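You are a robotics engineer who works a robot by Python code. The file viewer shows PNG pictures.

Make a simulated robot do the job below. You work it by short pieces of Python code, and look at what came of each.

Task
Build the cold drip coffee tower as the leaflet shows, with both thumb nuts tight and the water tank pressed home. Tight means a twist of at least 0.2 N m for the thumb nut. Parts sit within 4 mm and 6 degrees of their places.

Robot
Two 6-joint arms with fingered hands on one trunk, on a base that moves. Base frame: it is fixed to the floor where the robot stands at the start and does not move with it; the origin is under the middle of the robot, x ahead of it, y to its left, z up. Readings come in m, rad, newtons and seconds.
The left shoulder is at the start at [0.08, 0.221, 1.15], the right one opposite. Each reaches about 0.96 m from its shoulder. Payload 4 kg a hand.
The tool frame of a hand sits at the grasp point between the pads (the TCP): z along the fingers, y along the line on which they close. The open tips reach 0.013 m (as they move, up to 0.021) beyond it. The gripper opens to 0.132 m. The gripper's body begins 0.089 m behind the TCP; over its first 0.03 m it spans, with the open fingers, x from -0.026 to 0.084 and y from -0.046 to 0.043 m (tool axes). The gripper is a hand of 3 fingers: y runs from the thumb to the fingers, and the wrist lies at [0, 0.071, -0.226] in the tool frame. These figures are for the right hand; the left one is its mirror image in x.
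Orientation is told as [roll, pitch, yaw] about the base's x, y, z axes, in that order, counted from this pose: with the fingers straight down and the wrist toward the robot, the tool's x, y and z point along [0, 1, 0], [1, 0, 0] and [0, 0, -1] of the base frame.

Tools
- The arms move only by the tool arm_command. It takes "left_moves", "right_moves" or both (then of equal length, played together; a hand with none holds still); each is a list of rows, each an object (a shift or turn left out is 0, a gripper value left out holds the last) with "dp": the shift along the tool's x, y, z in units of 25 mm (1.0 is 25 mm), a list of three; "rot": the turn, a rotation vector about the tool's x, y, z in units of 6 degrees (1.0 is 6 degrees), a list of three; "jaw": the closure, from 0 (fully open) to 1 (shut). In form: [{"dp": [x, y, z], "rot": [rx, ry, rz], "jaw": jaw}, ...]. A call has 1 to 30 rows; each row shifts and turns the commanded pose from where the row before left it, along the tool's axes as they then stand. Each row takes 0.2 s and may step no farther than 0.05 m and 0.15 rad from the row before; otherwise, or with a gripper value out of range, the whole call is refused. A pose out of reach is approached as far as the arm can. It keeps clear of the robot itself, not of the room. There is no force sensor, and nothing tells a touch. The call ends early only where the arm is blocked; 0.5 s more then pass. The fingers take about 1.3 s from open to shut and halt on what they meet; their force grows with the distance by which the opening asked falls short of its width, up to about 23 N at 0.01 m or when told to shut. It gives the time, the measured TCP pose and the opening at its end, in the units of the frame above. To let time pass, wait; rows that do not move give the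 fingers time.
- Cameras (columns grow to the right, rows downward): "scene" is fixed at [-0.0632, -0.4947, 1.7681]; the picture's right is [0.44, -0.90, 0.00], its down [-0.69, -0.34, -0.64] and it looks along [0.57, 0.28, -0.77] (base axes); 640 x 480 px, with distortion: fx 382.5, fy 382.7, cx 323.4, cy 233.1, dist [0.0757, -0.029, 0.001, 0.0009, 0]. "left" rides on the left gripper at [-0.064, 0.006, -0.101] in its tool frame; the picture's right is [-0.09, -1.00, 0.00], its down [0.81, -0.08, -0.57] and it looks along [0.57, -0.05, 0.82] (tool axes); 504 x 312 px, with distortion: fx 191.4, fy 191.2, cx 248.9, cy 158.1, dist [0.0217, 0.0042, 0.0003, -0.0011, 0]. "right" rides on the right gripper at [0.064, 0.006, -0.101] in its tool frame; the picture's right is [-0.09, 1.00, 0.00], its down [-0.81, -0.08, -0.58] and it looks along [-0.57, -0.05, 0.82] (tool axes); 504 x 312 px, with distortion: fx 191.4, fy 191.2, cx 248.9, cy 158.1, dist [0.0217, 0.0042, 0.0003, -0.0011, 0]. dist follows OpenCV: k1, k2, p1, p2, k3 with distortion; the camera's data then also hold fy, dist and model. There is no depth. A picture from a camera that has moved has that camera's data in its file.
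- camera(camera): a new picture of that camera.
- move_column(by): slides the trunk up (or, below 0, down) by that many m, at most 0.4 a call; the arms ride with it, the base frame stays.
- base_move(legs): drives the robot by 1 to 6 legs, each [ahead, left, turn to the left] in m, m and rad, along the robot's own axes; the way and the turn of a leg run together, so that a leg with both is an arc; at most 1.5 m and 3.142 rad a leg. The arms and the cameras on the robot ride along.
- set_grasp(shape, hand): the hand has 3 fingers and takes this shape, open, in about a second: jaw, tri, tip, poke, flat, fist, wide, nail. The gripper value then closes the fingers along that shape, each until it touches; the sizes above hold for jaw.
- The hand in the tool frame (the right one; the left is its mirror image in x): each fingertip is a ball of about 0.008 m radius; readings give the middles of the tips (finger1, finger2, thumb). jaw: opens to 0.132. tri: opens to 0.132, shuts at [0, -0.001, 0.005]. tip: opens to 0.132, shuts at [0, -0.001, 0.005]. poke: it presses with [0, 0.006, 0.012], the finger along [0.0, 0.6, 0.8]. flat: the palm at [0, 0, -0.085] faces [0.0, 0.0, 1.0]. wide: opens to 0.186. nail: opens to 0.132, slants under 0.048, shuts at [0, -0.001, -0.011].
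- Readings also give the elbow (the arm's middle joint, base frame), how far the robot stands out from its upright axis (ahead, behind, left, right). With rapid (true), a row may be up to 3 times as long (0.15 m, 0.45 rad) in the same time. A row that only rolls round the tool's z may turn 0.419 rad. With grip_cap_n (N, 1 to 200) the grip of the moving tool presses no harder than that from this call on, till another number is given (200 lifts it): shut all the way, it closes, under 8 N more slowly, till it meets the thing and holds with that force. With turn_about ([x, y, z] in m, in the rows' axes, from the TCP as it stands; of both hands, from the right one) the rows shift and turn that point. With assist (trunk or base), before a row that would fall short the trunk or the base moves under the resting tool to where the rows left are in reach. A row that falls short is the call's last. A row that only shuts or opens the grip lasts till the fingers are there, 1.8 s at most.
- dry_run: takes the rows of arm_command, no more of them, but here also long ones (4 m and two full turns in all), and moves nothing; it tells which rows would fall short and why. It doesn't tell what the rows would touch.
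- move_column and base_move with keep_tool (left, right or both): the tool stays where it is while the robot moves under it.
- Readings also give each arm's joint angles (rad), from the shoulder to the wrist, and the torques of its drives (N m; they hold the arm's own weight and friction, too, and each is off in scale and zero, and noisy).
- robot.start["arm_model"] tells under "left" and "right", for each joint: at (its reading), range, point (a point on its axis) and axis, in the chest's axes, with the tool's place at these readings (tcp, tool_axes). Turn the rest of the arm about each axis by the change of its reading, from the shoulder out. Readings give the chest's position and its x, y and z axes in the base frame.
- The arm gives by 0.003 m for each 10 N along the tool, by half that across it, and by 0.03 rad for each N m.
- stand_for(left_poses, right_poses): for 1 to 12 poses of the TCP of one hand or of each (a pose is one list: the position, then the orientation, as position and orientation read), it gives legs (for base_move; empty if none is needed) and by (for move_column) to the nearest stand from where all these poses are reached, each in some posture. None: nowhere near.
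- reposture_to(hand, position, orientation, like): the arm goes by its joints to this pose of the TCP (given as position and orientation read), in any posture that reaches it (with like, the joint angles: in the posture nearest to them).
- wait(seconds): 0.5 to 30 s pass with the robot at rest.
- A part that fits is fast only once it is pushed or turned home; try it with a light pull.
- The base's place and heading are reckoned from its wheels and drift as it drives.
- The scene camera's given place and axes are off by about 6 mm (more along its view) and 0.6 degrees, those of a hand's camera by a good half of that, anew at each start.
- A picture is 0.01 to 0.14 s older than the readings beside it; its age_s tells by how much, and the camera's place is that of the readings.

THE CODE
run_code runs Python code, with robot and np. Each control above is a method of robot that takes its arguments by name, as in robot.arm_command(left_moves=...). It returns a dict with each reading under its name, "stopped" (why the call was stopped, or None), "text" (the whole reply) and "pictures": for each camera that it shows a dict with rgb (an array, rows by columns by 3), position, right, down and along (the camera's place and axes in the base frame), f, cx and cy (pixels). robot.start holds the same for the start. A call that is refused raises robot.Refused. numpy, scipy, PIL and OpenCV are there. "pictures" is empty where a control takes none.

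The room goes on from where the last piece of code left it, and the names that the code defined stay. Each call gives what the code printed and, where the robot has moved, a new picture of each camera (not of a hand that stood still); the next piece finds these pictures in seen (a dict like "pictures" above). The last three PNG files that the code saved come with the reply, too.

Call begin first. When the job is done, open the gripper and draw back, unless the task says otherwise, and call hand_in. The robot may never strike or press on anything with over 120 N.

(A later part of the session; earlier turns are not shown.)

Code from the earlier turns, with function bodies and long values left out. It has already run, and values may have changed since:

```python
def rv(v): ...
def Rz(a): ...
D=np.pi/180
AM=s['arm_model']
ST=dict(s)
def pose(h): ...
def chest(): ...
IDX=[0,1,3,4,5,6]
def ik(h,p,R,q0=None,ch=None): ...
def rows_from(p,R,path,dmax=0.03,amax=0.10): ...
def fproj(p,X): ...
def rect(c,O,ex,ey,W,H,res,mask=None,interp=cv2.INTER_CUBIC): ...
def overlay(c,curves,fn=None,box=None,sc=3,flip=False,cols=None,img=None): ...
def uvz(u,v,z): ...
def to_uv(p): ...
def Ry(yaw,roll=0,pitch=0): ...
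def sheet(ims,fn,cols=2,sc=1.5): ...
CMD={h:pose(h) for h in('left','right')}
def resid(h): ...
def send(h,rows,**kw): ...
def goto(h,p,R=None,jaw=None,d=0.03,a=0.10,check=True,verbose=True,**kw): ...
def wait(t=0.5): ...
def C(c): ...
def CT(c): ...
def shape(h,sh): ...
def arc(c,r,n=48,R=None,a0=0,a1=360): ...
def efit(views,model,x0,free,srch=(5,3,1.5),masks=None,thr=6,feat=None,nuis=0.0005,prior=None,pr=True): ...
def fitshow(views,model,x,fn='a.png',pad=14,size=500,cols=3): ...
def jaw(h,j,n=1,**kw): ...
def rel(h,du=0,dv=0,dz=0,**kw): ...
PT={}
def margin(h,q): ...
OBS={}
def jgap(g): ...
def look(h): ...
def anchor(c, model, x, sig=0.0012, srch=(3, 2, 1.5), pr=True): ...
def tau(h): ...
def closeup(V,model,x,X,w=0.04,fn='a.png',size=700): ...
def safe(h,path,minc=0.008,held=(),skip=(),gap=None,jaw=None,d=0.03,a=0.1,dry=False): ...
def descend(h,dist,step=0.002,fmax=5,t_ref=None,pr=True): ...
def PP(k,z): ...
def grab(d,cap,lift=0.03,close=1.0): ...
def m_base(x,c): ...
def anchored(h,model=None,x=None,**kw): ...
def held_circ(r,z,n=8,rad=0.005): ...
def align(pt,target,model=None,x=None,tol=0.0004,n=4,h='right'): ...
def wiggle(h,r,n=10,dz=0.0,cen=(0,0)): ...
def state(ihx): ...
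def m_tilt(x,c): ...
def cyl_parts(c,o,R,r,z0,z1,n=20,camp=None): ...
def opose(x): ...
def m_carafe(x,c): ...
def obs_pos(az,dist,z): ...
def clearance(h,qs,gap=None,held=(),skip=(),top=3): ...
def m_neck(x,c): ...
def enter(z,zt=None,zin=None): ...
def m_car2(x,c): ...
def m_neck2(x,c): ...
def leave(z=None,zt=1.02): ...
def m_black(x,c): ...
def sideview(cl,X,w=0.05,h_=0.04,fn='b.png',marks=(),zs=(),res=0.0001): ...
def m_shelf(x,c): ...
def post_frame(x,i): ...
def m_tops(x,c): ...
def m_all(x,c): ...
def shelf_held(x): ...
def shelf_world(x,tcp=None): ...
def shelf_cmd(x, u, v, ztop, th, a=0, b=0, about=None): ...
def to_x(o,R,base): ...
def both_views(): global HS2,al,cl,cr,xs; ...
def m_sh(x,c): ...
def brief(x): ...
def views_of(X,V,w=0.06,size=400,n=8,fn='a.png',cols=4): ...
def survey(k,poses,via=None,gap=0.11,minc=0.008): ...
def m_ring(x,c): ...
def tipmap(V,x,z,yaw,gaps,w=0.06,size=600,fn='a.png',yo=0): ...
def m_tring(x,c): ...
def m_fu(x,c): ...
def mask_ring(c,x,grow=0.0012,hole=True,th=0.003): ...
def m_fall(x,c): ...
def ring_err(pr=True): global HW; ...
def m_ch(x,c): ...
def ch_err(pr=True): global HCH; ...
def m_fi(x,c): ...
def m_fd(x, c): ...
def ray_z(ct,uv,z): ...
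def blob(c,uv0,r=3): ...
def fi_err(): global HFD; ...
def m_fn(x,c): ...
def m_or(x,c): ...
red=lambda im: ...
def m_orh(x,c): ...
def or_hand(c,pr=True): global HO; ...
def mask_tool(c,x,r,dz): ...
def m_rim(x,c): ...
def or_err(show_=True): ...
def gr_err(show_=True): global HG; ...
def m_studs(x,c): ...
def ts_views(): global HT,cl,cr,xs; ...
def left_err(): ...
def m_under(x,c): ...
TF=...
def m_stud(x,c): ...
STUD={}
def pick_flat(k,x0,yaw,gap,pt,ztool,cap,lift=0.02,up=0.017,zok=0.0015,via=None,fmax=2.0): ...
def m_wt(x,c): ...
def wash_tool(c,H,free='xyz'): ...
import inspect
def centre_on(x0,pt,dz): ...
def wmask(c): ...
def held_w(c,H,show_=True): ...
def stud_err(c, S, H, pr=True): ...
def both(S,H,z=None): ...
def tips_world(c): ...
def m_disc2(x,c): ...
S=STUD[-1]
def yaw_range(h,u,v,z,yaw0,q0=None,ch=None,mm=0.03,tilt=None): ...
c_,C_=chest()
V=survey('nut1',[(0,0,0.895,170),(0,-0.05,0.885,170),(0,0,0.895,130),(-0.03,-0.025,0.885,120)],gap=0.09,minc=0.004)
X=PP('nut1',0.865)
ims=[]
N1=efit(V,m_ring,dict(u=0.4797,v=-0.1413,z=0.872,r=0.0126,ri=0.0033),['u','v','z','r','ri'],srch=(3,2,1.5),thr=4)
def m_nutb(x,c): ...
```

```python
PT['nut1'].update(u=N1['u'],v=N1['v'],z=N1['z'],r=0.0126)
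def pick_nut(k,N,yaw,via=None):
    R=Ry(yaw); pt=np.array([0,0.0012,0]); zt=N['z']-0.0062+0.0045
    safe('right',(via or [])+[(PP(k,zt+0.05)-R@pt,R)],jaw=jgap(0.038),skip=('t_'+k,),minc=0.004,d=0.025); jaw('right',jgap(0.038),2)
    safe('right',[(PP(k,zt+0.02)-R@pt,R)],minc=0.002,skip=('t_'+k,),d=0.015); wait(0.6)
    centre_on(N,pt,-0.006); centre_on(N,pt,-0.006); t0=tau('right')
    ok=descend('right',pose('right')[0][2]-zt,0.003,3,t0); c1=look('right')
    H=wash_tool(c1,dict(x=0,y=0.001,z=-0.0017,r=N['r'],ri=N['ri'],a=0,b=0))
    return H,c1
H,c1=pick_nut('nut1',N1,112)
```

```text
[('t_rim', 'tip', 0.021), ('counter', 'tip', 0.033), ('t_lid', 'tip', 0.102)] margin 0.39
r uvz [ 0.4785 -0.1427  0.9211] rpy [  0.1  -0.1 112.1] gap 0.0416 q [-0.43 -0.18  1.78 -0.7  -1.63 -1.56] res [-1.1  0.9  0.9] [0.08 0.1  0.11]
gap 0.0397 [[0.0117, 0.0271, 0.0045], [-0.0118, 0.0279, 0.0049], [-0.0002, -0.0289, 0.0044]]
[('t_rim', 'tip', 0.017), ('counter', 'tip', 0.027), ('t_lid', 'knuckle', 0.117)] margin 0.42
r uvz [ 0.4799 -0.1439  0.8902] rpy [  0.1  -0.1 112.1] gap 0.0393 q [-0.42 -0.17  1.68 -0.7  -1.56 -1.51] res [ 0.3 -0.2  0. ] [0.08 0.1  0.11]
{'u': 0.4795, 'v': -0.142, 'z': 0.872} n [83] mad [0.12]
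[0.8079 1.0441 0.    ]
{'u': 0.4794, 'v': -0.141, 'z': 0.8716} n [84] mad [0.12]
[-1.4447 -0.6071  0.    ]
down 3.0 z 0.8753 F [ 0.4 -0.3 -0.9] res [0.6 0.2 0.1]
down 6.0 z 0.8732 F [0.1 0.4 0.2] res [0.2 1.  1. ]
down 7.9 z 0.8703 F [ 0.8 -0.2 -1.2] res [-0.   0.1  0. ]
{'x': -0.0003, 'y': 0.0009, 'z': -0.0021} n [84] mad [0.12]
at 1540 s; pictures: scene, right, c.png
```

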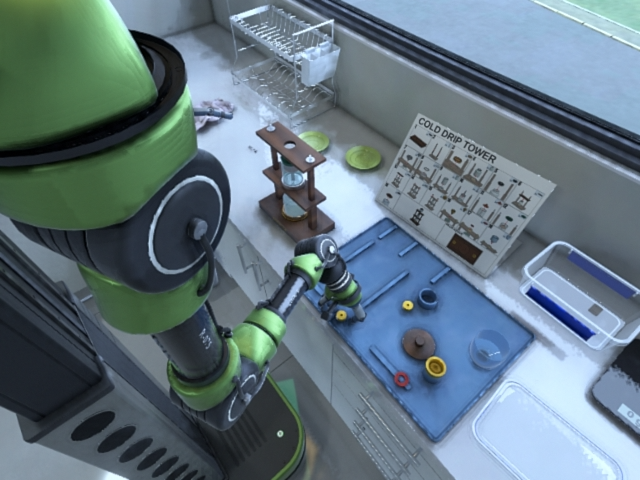

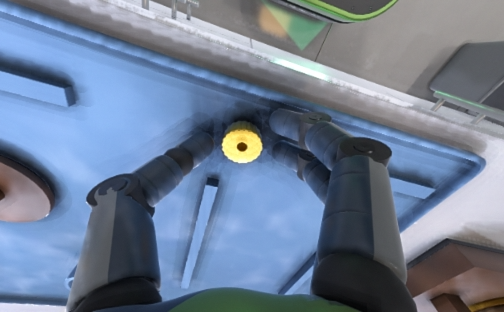

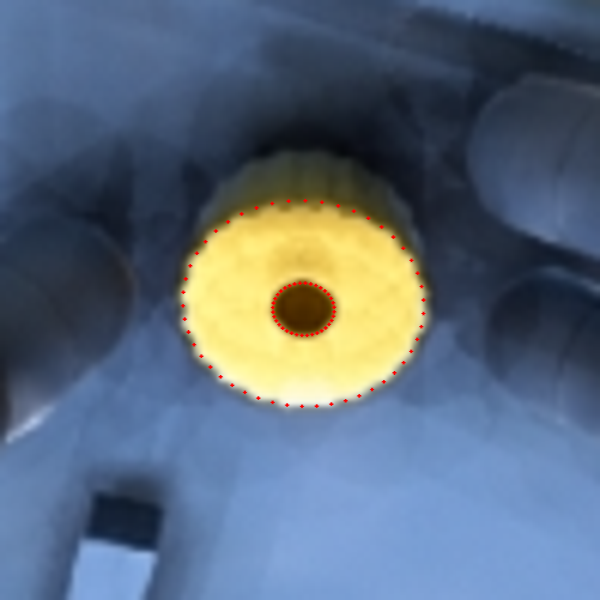

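```python
jaw('right',1.0,4,grip_cap_n=6); wait(0.5); c2=look('right'); rel('right',0,0,0.03,d=0.008); wait(0.6); c3=look('right'); print(ST['right_fingertips'])
def m_tnut(x,c):
    R=rv([x.get('a',0),x.get('b',0),0]); o=np.array([x['x'],x['y'],x['z']]); P,T=arc(o+R[:,2]*0.012,x['r'],48,R); k=(P-o)@R[:,0]>x['r']*0.5
    return [arc(o,x['r'],48,R),arc(o,x['ri'],24,R),(P[k],T[k])]
ct=CT(c3); ct['mask']=None
HN=efit([ct],m_tnut,H,list('xyzab'),srch=(3,2,1.5),thr=4); fitshow([ct],m_tnut,HN,'c.png',pad=20,size=700)
sheet([c['rgb'][95:195,185:305] for c in(c1,c2,c3)],'b.png',3,5)
```

```text
gap 0.0205 [[0.0123, 0.0154, 0.0037], [-0.012, 0.0151, 0.0055], [-0.0006, -0.0199, 0.0041]]
r uvz [ 0.4802 -0.1436  0.8992] rpy [  0.1  -0.1 112.2] gap 0.0186 q [-0.42 -0.17  1.71 -0.7  -1.58 -1.52] res [ 1.  -0.2 -1.1] [0.05 0.06 0.12]
[[0.0118, 0.0141, 0.0049], [-0.0117, 0.0141, 0.0043], [-0.0004, -0.0195, 0.0042]]
Traceback (most recent call last):
  File "code241", line 6, in <module>
    HN=efit([ct],m_tnut,H,list('xyzab'),srch=(3,2,1.5),thr=4); fitshow([ct],m_tnut,HN,'c.png',pad=20,size=700)
  File "code35", line 43, in efit
    r=least_squares(f,y0,x_scale=0.001,max_nfev=30); x.update(zip(free,map(float,r.x[:len(free)])))
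  File "code35", line 38, in f
    e,nr,ok=E[i]; d=((fproj(c,pts(xx,c)[0]+o[i])[0]-e)*nr).sum(1)[ok]/0.4; r.append(d/(1+d*d)**0.4)
                      ~~~~~~~~~~~~~~~~~~~~~~~~~~~~~^~
ValueError: operands could not be broadcast together with shapes (87,2) (88,2)
at 1545 s; pictures: scene, right
```

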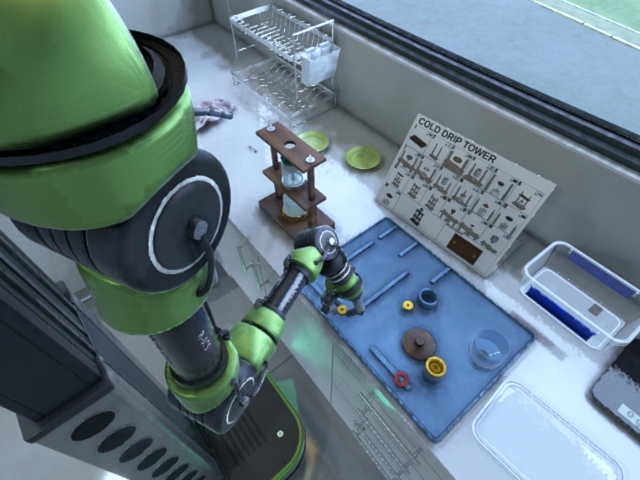

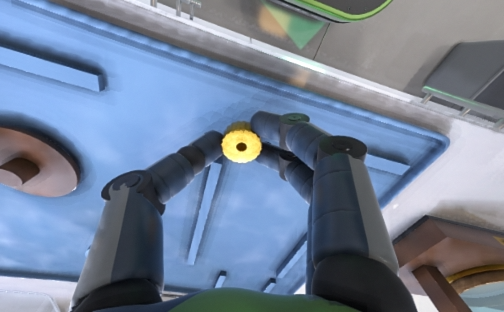

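```python
def m_tnut(x,c):
    R=rv([x.get('a',0),x.get('b',0),0]); o=np.array([x['x'],x['y'],x['z']]); P,T=arc(o+R[:,2]*0.012,x['r'],48,R); k=np.r_[0:6,44:48]
    return [arc(o,x['r'],48,R),arc(o,x['ri'],24,R),(P[k],T[k])]
for cc in (c1,c3):
    ct=CT(cc); ct['mask']=None
    HN=efit([ct],m_tnut,H,list('xyzab'),srch=(3,2,1.5),thr=4)
fitshow([ct],m_tnut,HN,'c.png',pad=20,size=700)
sheet([c['rgb'][95:195,185:305] for c in(c1,c2,c3)],'b.png',3,5)
```

```text
{'x': -0.0004, 'y': 0.0009, 'z': -0.0021, 'a': -0.0006, 'b': 0.0084} n [82] mad [0.13]
{'x': -0.0008, 'y': 0.0005, 'z': -0.0014, 'a': 0.0127, 'b': 0.0133} n [81] mad [0.13]
at 1545 s; pictures: c.png, b.png
```

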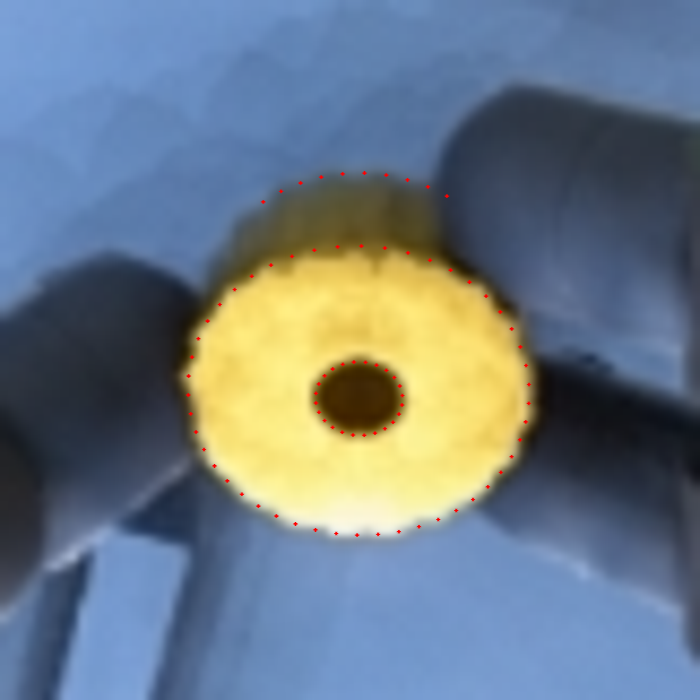

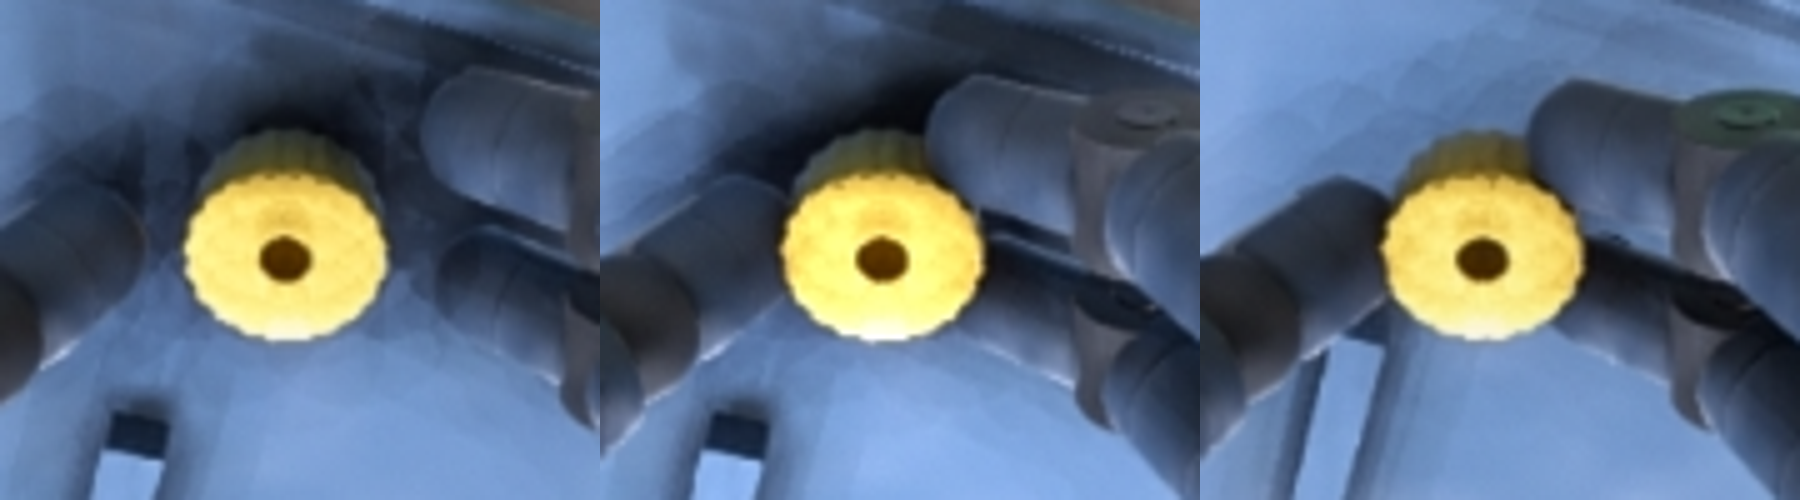

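```python
OBS.pop('t_nut1',None); S=STUD[1]
HN.update(x=-0.0005,y=0.0005,z=-0.0018,a=0.012,b=0.005)
safe('right',[(uvz(0.48,-0.14,0.96),Ry(130)),(uvz(0.52,-0.08,1.05),Ry(170)),(uvz(0.55,0.0,1.21),Ry(180)),(uvz(S['u'],S['v'],1.21),Ry(200)),(uvz(S['u'],S['v'],1.192),Ry(205))],d=0.025,gap=0.02,minc=0.002,held=[((0,0,0.008),0.012)])
def nut_err(S,H,z=None,w=0.025):
    wait(0.6); c=look('right'); cl=look('left'); a=anchor(c,m_sh,TF); o=a['position']-c['position']; p=c['tcp'][0]+o; R=c['tcp'][1]
    Rn=rv([H['a'],H['b'],0]); wb=p+R@(np.array([H['x'],H['y'],H['z']])+Rn[:,2]*0.018); e=to_uv(uvz(S['u'],S['v'],S['z'])-wb)*1e3
    print('stud tip - hub bottom',e.round(1))
    P=[l[0] for l in m_stud(S,a)]+[arc(uvz(S['u'],S['v'],1.1418),0.011,32)[0]]
    overlay(a,P,'a.png',(205,95,280,175),10)
    sideview(cl,uvz(S['u'],S['v'],z or 1.16),w,w,'b.png',marks=(0.003,0.0127),res=w/400)
    return c,cl,e
c,cl,e=nut_err(S,HN,1.165,0.03)
```

```text
[('stud1', 'held', 0.017), ('topshelf', 'held', 0.033), ('postu1', 'held', 0.042)] margin 0.18
r uvz [0.601  0.3052 1.1903] rpy [  -0.1   -0.1 -154.8] gap 0.018 q [-0.92  0.75  1.28 -0.3  -1.4  -2.71] res [-0.1  1.2 -1.7] [0.03 0.08 0.16]
anchor right [-0.3 -1.2  0.7]
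stud tip - hub bottom [ -0.4  -1.3 -21. ]
picture right = [-0.705  -0.7092  0.    ]
at 1554 s; pictures: scene, right, a.png, b.png
```

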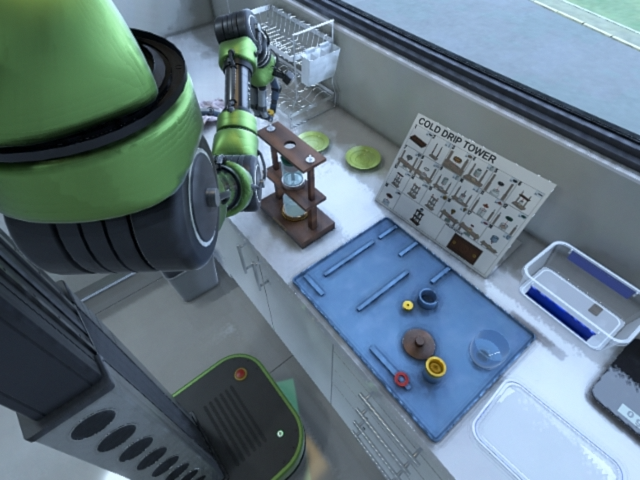

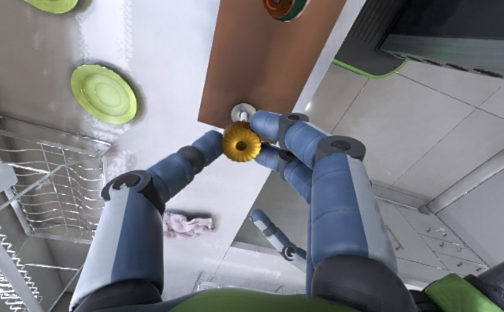

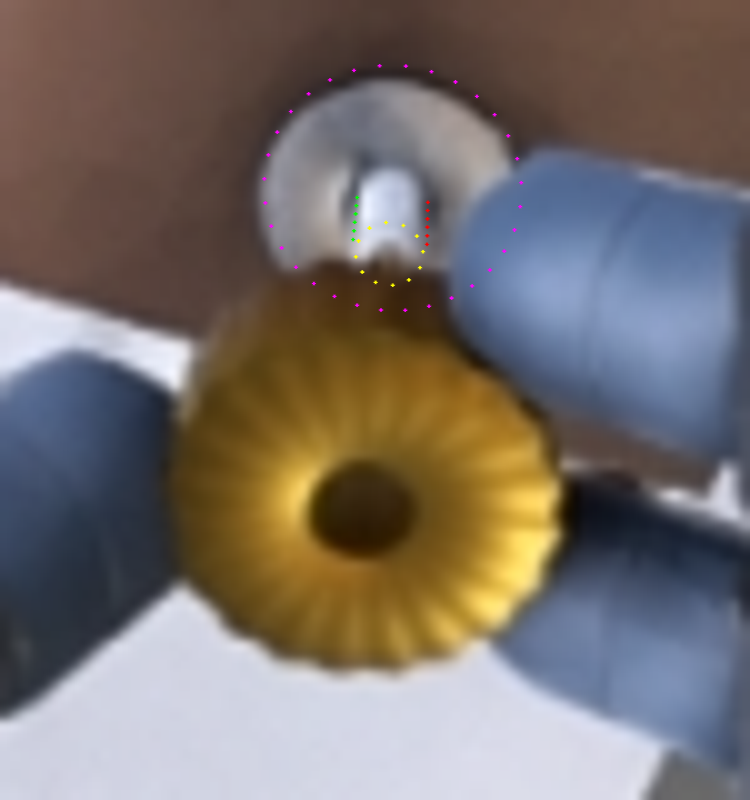

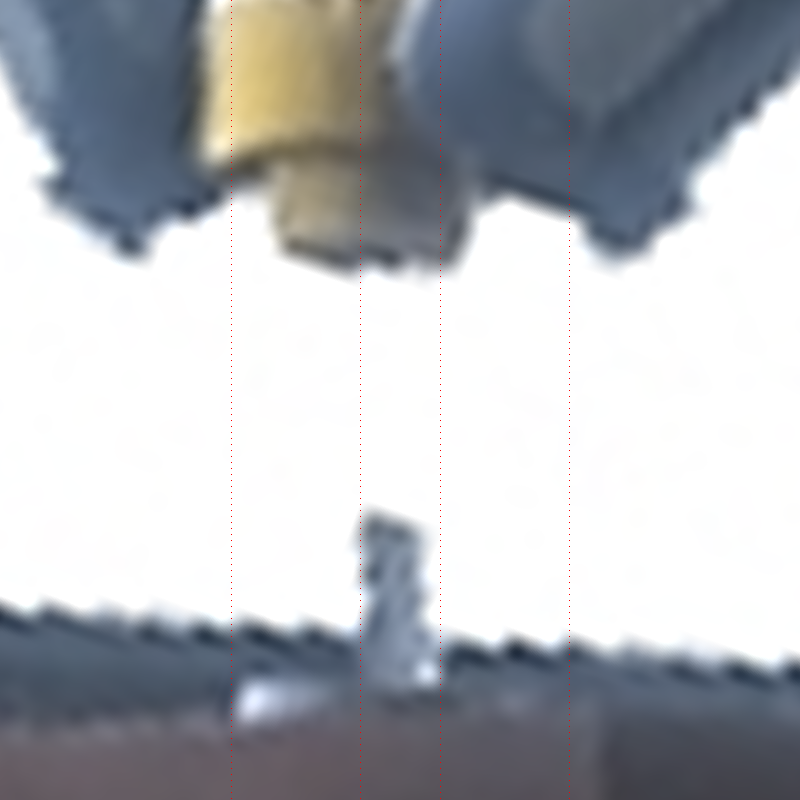

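```python
rel('right',-0.0004,-0.0012,-0.0165,d=0.005,verbose=False); c,cl,e=nut_err(S,HN,1.158,0.02)
```

```text
anchor right [-0.1 -0.4 -0.5]
stud tip - hub bottom [ 0.3  0.2 -4.4]
picture right = [-0.7051 -0.7092  0.    ]
at 1556 s; pictures: scene, right, a.png, b.png
```

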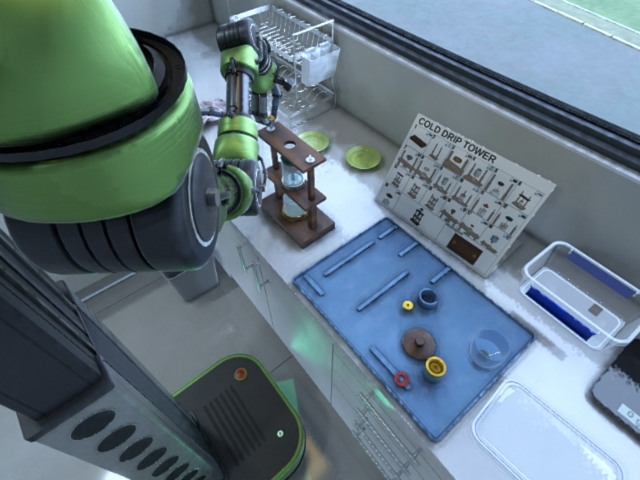

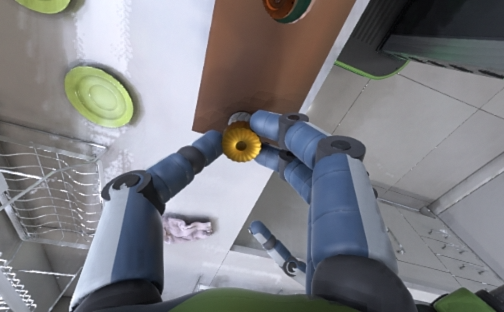

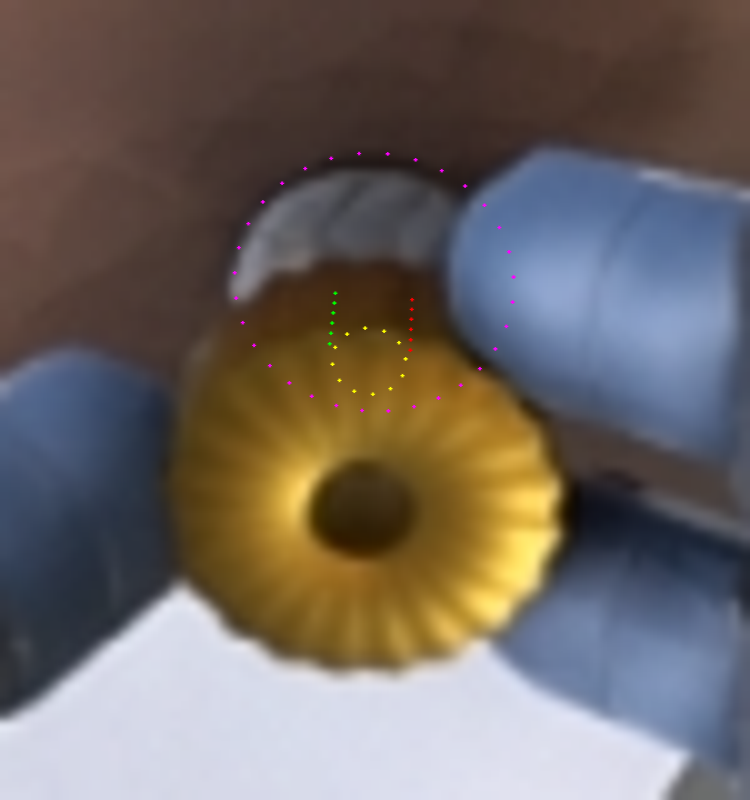

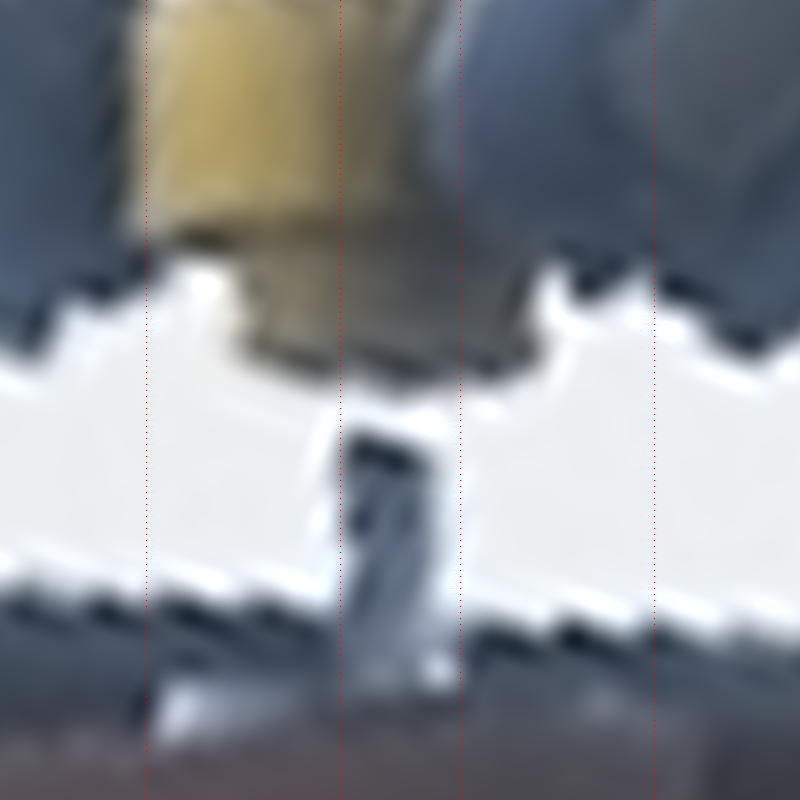

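```python
def m_warc(x,c): return [arc(np.array([x['x'],x['y'],x['z']]),0.011,24,None,-85,25)]
ct=CT(c); ct['mask']=None
for z in (0.0315,0.033):
    xw=efit([ct],m_warc,dict(x=-0.001,y=0,z=z),['x','y'],srch=(3,2,1.5),thr=4)
fitshow([ct],m_warc,xw,'c.png',pad=20,size=600)
HN2=efit([ct],m_tnut,HN,list('xyz'),srch=(2,1.5),thr=4); print(to_uv(c['tcp'][0]))
```

```text
{'x': -0.001, 'y': -0.0002} n [24] mad [0.07]
{'x': -0.0016, 'y': -0.0004} n [24] mad [0.11]
{'x': -0.0005, 'y': 0.0002, 'z': -0.0009} n [80] mad [0.22]
[0.6013 0.3033 1.1747]
at 1556 s; pictures: c.png
```

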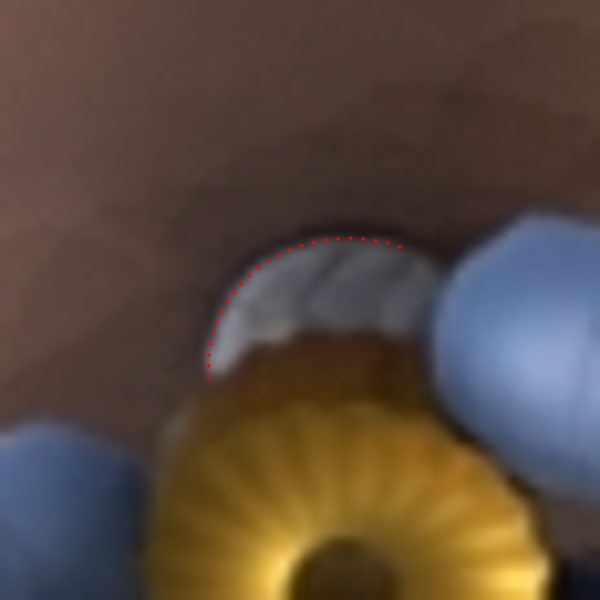

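```python
t0=tau('right'); rel('right',-0.0002,0.0005,0,verbose=False); ok=descend('right',0.009,0.001,2.5,t0); c,cl,e=nut_err(S,HN,1.158,0.02); print(ST['right_fingertips'])
```

```text
down 1.0 z 1.1759 F [ 0.5  0.2 -0.5] res [ 0.4 -0.6  2.1]
down 2.0 z 1.1724 F [ 1.2  0.4 -1.8] res [ 0.4 -0.5 -0.4]
down 3.0 z 1.1726 F [ 0.5  0.  -0.8] res [0.2 0.4 0.8]
down 4.0 z 1.1711 F [ 0.  -0.5  0. ] res [0.5 0.6 0.3]
down 5.0 z 1.1696 F [-0.1 -0.1 -0.1] res [ 0.  -0.9 -0.2]
down 6.0 z 1.1684 F [ 0.4 -0.2 -0.1] res [ 1.3  0.5 -0.4]
down 7.0 z 1.1672 F [ 0.2 -0.3  0.5] res [ 0.3 -1.  -0.6]
down 8.0 z 1.1673 F [ 0.4 -0.2 -0.6] res [ 0.3 -1.   0.5]
down 9.0 z 1.1677 F [ 0.5  0.2 -0.9] res [0.8 0.3 1.9]
anchor right [ 0.1 -0.4  0.8]
stud tip - hub bottom [-0.3 -0.6  4.4]
picture right = [-0.7048 -0.7094  0.    ]
[[0.0123, 0.0141, 0.0051], [-0.0117, 0.0141, 0.0043], [-0.0004, -0.0195, 0.0042]]
at 1565 s; pictures: scene, right, a.png, b.png
```

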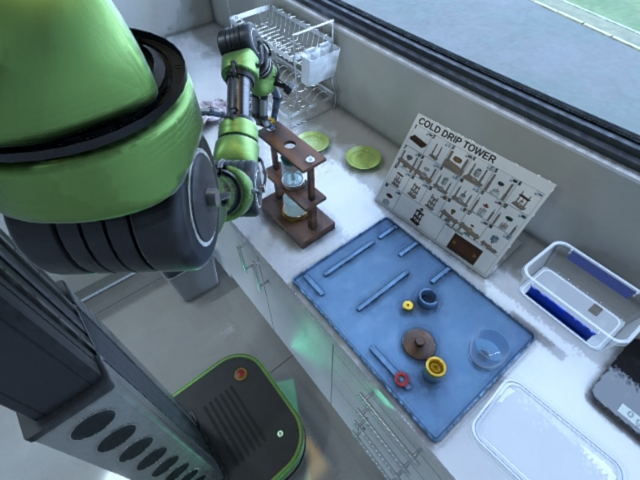

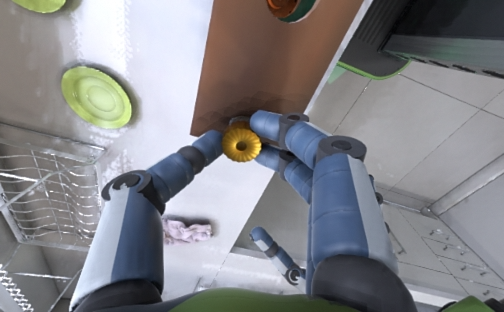

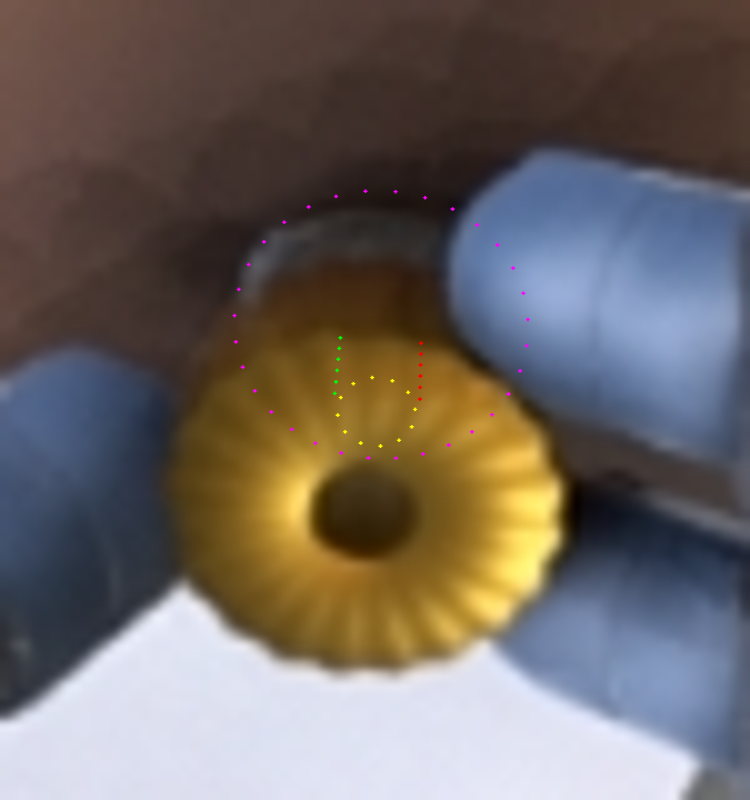

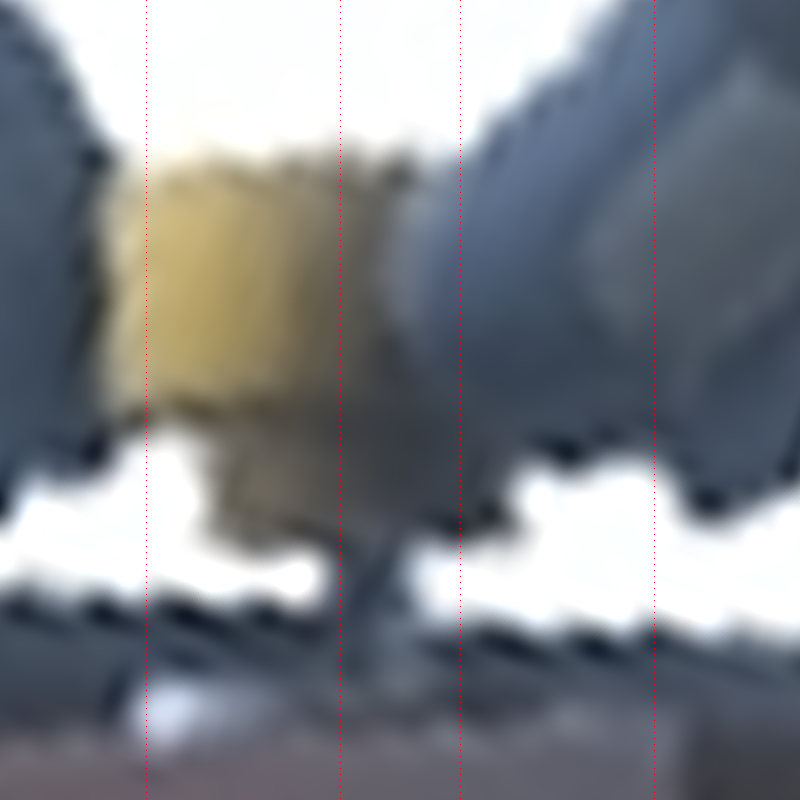

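```python
rel('right',-0.0005,-0.0005,0,verbose=False); ok=descend('right',0.006,0.001,3,t0); c,cl,e=nut_err(S,HN,1.158,0.02); print(ST['right_fingertips'])
```

```text
down 1.0 z 1.1654 F [ 0.2 -0.2  0.1] res [ 1.4 -0.3  0.6]
down 2.0 z 1.1636 F [ 0.4  0.  -0.8] res [ 1.3 -0.1 -0.2]
down 3.0 z 1.1624 F [ 0.2 -0.2 -0.4] res [ 0.5  0.5 -0.4]
down 4.0 z 1.1624 F [ 0.4  0.1 -0.7] res [0.5 0.5 0.6]
down 5.0 z 1.1627 F [-0.1 -0.9 -2.4] res [0.8 0.4 1.9]
down 6.0 z 1.1624 F [ 0.3 -0.3 -4.9] res [0.6 0.  2.6]
anchor right [-0.3 -0.5  0.4]
stud tip - hub bottom [ 0.3 -0.1  8.8]
picture right = [-0.7045 -0.7097  0.    ]
[[0.0123, 0.0141, 0.0051], [-0.0117, 0.0141, 0.0043], [-0.0004, -0.0195, 0.0042]]
at 1572 s; pictures: scene, right, a.png, b.png
```

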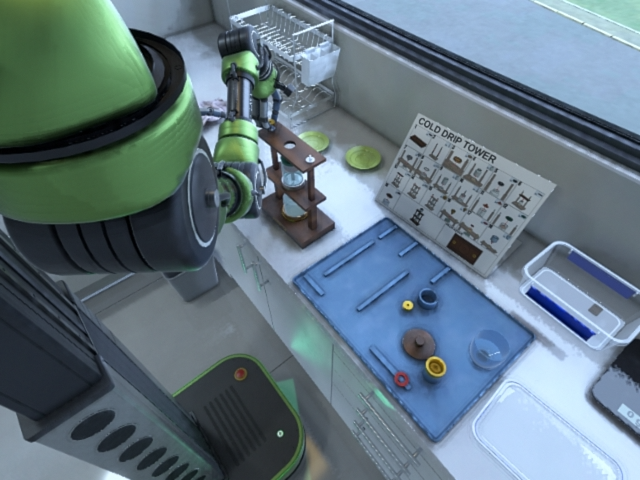

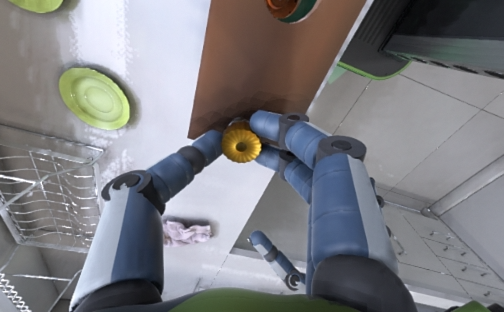

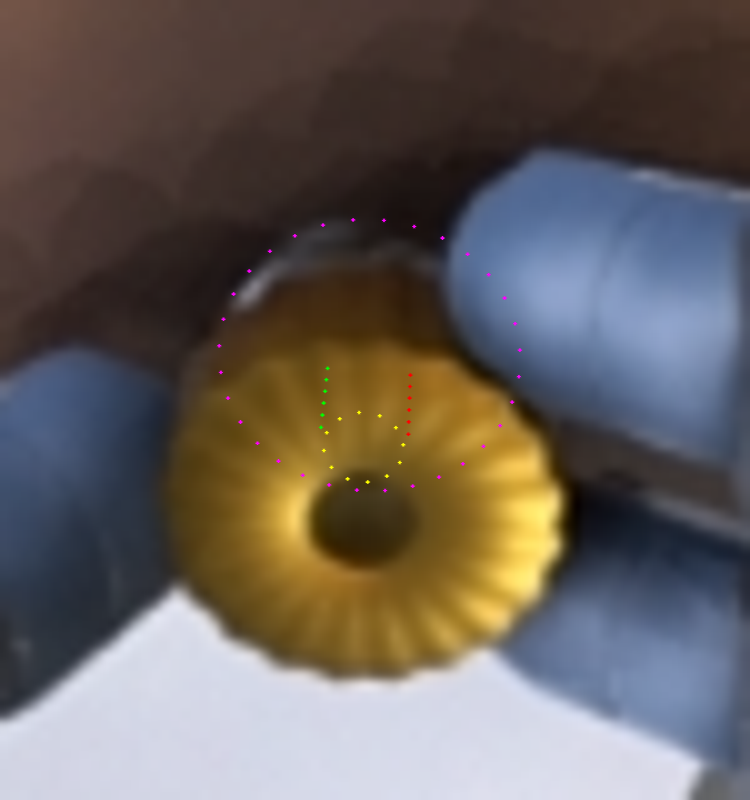

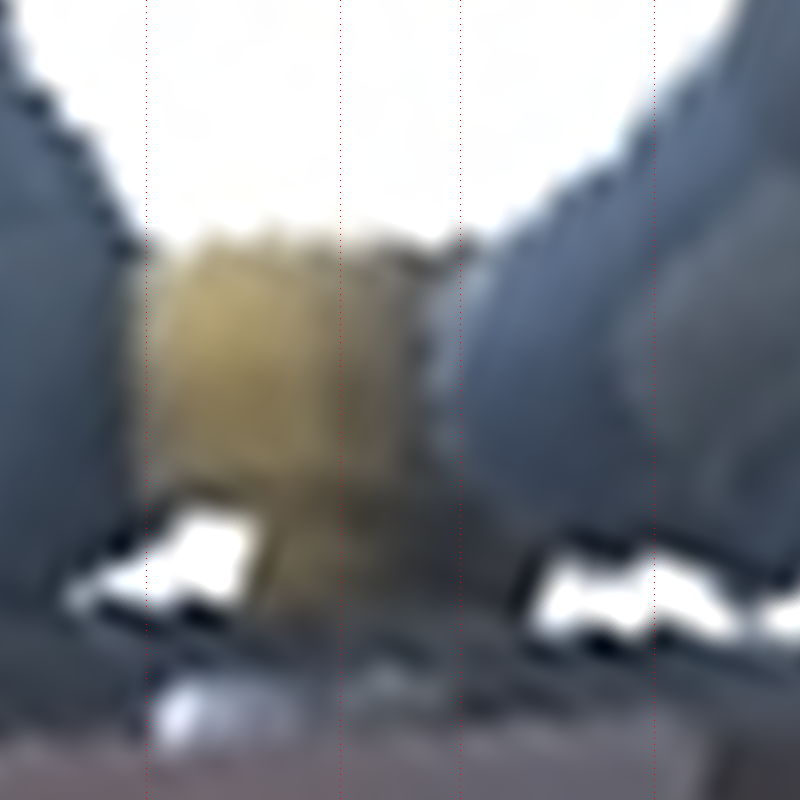

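```python
NAX=np.array([-0.0005,0.0004,0])
def cur_yaw(h='right'):
    y=to_uv(CMD[h][1][:,1]); return np.degrees(np.arctan2(y[1],y[0]))%360
def turn(deg,dz=0.0,ax=NAX,a=0.10,h='right'):
    p,R=CMD[h]; o=p+R@ax; n=max(1,int(np.ceil(abs(deg)*D/a))); path=[]
    for i in range(1,n+1):
        R1=Rz(deg*D*i/n)@R; path.append((o-R1@ax+[0,0,dz*i/n],R1))
    return send(h,rows_from(p,R,path,0.03,a+1e-3))
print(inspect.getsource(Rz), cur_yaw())
log=[]; cs=[]
for i in range(8):
    turn(-10,-0.00003); wait(0.5); r=resid('right'); log.append((cur_yaw(),tau('right').copy(),pose('right')[0][2]))
    print(round(cur_yaw()),'tau',tau('right')[IDX].round(2),'z',round(pose('right')[0][2],4),'res',r[0].round(1),r[1].round(2))
    if i%2==1: cs.append(look('right'))
sheet([c['rgb'][105:185,200:290] for c in cs],'c.png',4,5)
cl=look('left'); sideview(cl,uvz(S['u'],S['v'],1.155),0.025,0.025,'b.png',marks=(0.003,0.0127),res=0.025/400);
```

```text
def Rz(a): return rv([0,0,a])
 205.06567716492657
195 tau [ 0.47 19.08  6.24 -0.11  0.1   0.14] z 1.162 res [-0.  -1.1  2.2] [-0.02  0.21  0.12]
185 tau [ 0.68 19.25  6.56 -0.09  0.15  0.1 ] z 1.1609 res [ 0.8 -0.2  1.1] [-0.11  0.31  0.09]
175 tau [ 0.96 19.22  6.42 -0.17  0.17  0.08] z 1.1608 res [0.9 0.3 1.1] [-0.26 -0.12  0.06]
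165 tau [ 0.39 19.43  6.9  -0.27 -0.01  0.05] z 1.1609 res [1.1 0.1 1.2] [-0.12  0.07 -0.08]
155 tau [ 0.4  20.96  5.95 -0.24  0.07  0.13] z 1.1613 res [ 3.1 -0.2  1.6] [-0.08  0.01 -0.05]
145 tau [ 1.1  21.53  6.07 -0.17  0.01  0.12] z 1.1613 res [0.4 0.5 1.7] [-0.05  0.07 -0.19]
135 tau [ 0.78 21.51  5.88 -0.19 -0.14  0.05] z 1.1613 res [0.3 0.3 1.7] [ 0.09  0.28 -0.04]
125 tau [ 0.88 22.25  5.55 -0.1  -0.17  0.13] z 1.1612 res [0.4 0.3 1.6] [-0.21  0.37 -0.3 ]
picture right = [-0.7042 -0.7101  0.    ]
at 1583 s; pictures: scene, right, c.png, b.png
```

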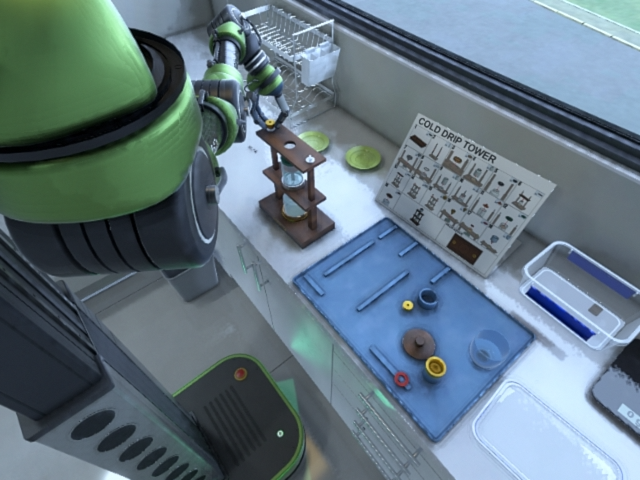

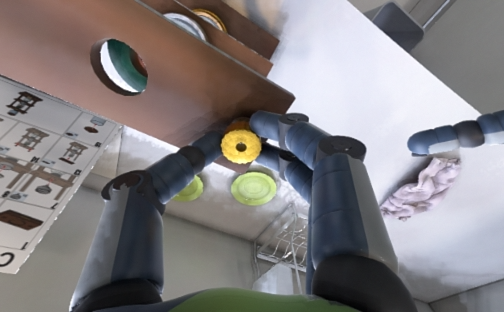

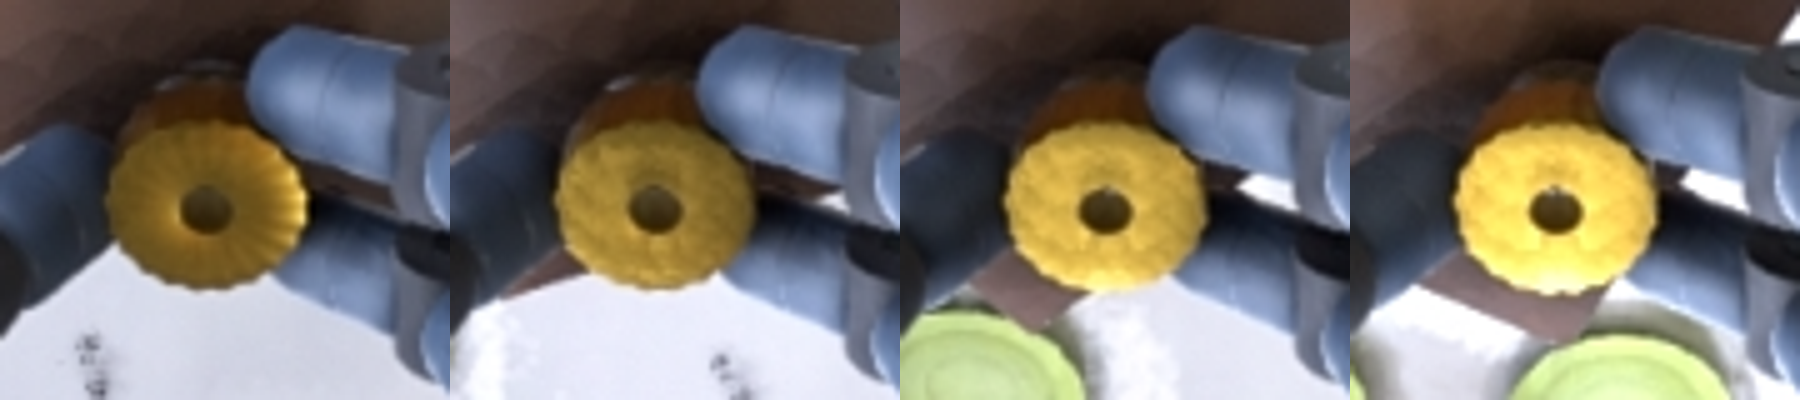

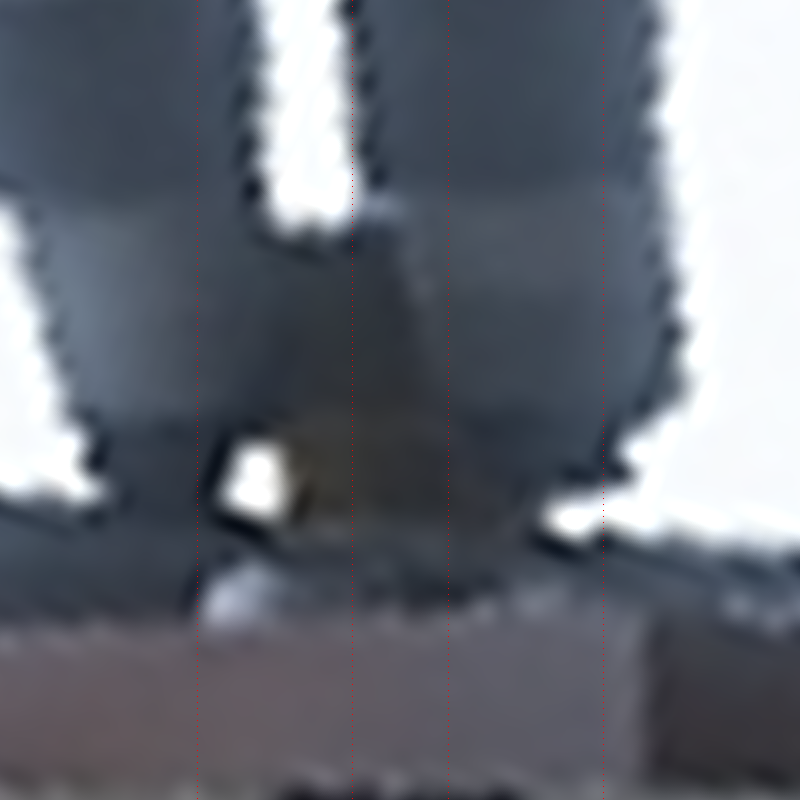

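```python
def nut_h(S,cl=None):
    cl=cl or look('left'); X=uvz(S['u'],S['v'],1.155); d=X-cl['position']; d[2]=0; d/=np.linalg.norm(d); ex=np.cross(d,[0,0,1.]); res=0.00005
    im=rect(cl,X-ex*0.02+[0,0,0.02],ex,[0,0,-1.],800,800,res)[0]
    g=im[:,300:480,2].astype(float).mean(1); top=g[:60].mean(); k=np.argmax(g<(top+g[350:450].mean())/2)
    return 1.175-k*res,im
def regrip(y_to,gap=0.036):
    jaw('right',jgap(gap),1); turn((y_to-cur_yaw()+180)%360-180,0,a=0.2); wait(0.5)
def nut_in_tool(c,H):
    ct=CT(c); ct['mask']=None; return efit([ct],m_tnut,H,list('xyz'),srch=(3,2,1.5),thr=4,prior=dict(z=0.002),pr=False)
ims=[]
jaw('right',jgap(0.036),1); rel('right',0,0,0.001,verbose=False)
for k in range(3):
    regrip(208); c=look('right'); Hh=nut_in_tool(c,HN); z,im=nut_h(S); ims.append(im)
    print('nut in tool',np.round([Hh[a]*1e3 for a in 'xyz'],1),'top z (left cam)',round(z,4),'tcp z',round(c['tcp'][0][2],4))
    e=c['tcp'][1]@np.array([Hh['x']-NAX[0],Hh['y']-NAX[1],0]); goto('right',CMD['right'][0]+0.7*e,verbose=False)
    jaw('right',1.0,1,grip_cap_n=6); rel('right',0,0,-0.001,verbose=False); T=[]
    for i in range(4):
        turn(-20,-0.00006); T.append(tau('right')[6])
    print('tau7',np.round(T,2),'res',resid('right')[0].round(1)); jaw('right',jgap(0.036),1); rel('right',0,0,0.001,verbose=False)
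sheet(ims,'b.png',3,0.7)
```

```text
gap 0.0366 [[0.0115, 0.026, 0.0051], [-0.0119, 0.0258, 0.0053], [0.0006, -0.0263, 0.0038]]
gap 0.0367 [[0.0115, 0.026, 0.0051], [-0.0119, 0.0258, 0.0053], [0.0006, -0.0263, 0.0038]]
nut in tool [-0.7  1.  -2.1] top z (left cam) 1.1658 tcp z 1.1604
gap 0.0188 [[0.0118, 0.0183, 0.0047], [-0.0114, 0.0171, 0.0053], [-0.0002, -0.0169, 0.0043]]
tau7 [0.15 0.17 0.22 0.21] res [ 3.  -0.3  0.6]
gap 0.0363 [[0.0125, 0.0258, 0.0049], [-0.0124, 0.0252, 0.0049], [0.0, -0.0274, 0.004]]
gap 0.0353 [[0.0119, 0.0261, 0.006], [-0.012, 0.0251, 0.0054], [0.0, -0.0274, 0.004]]
nut in tool [-0.2  1.8 -1.3] top z (left cam) 1.1654 tcp z 1.1619
gap 0.0168 [[0.0126, 0.0158, 0.0062], [-0.012, 0.0159, 0.0057], [0.0001, -0.0188, 0.0037]]
tau7 [0.23 0.18 0.17 0.19] res [3.6 1.7 1.1]
gap 0.0338 [[0.0114, 0.0257, 0.0057], [-0.0124, 0.0255, 0.0061], [-0.0009, -0.0277, 0.0034]]
gap 0.0343 [[0.0114, 0.0257, 0.0057], [-0.0124, 0.0255, 0.0061], [-0.0009, -0.0277, 0.0034]]
nut in tool [-1.1  0.5 -2.1] top z (left cam) 1.1652 tcp z 1.1611
gap 0.0155 [[0.0126, 0.0161, 0.0052], [-0.0114, 0.0182, 0.0058], [0.0, -0.0181, 0.0044]]
tau7 [0.16 0.22 0.21 0.25] res [4.5 1.6 2. ]
gap 0.0338 [[0.0118, 0.0262, 0.0048], [-0.0122, 0.0257, 0.0054], [-0.0001, -0.0274, 0.0053]]
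at 1620 s; pictures: scene, right, b.png
```

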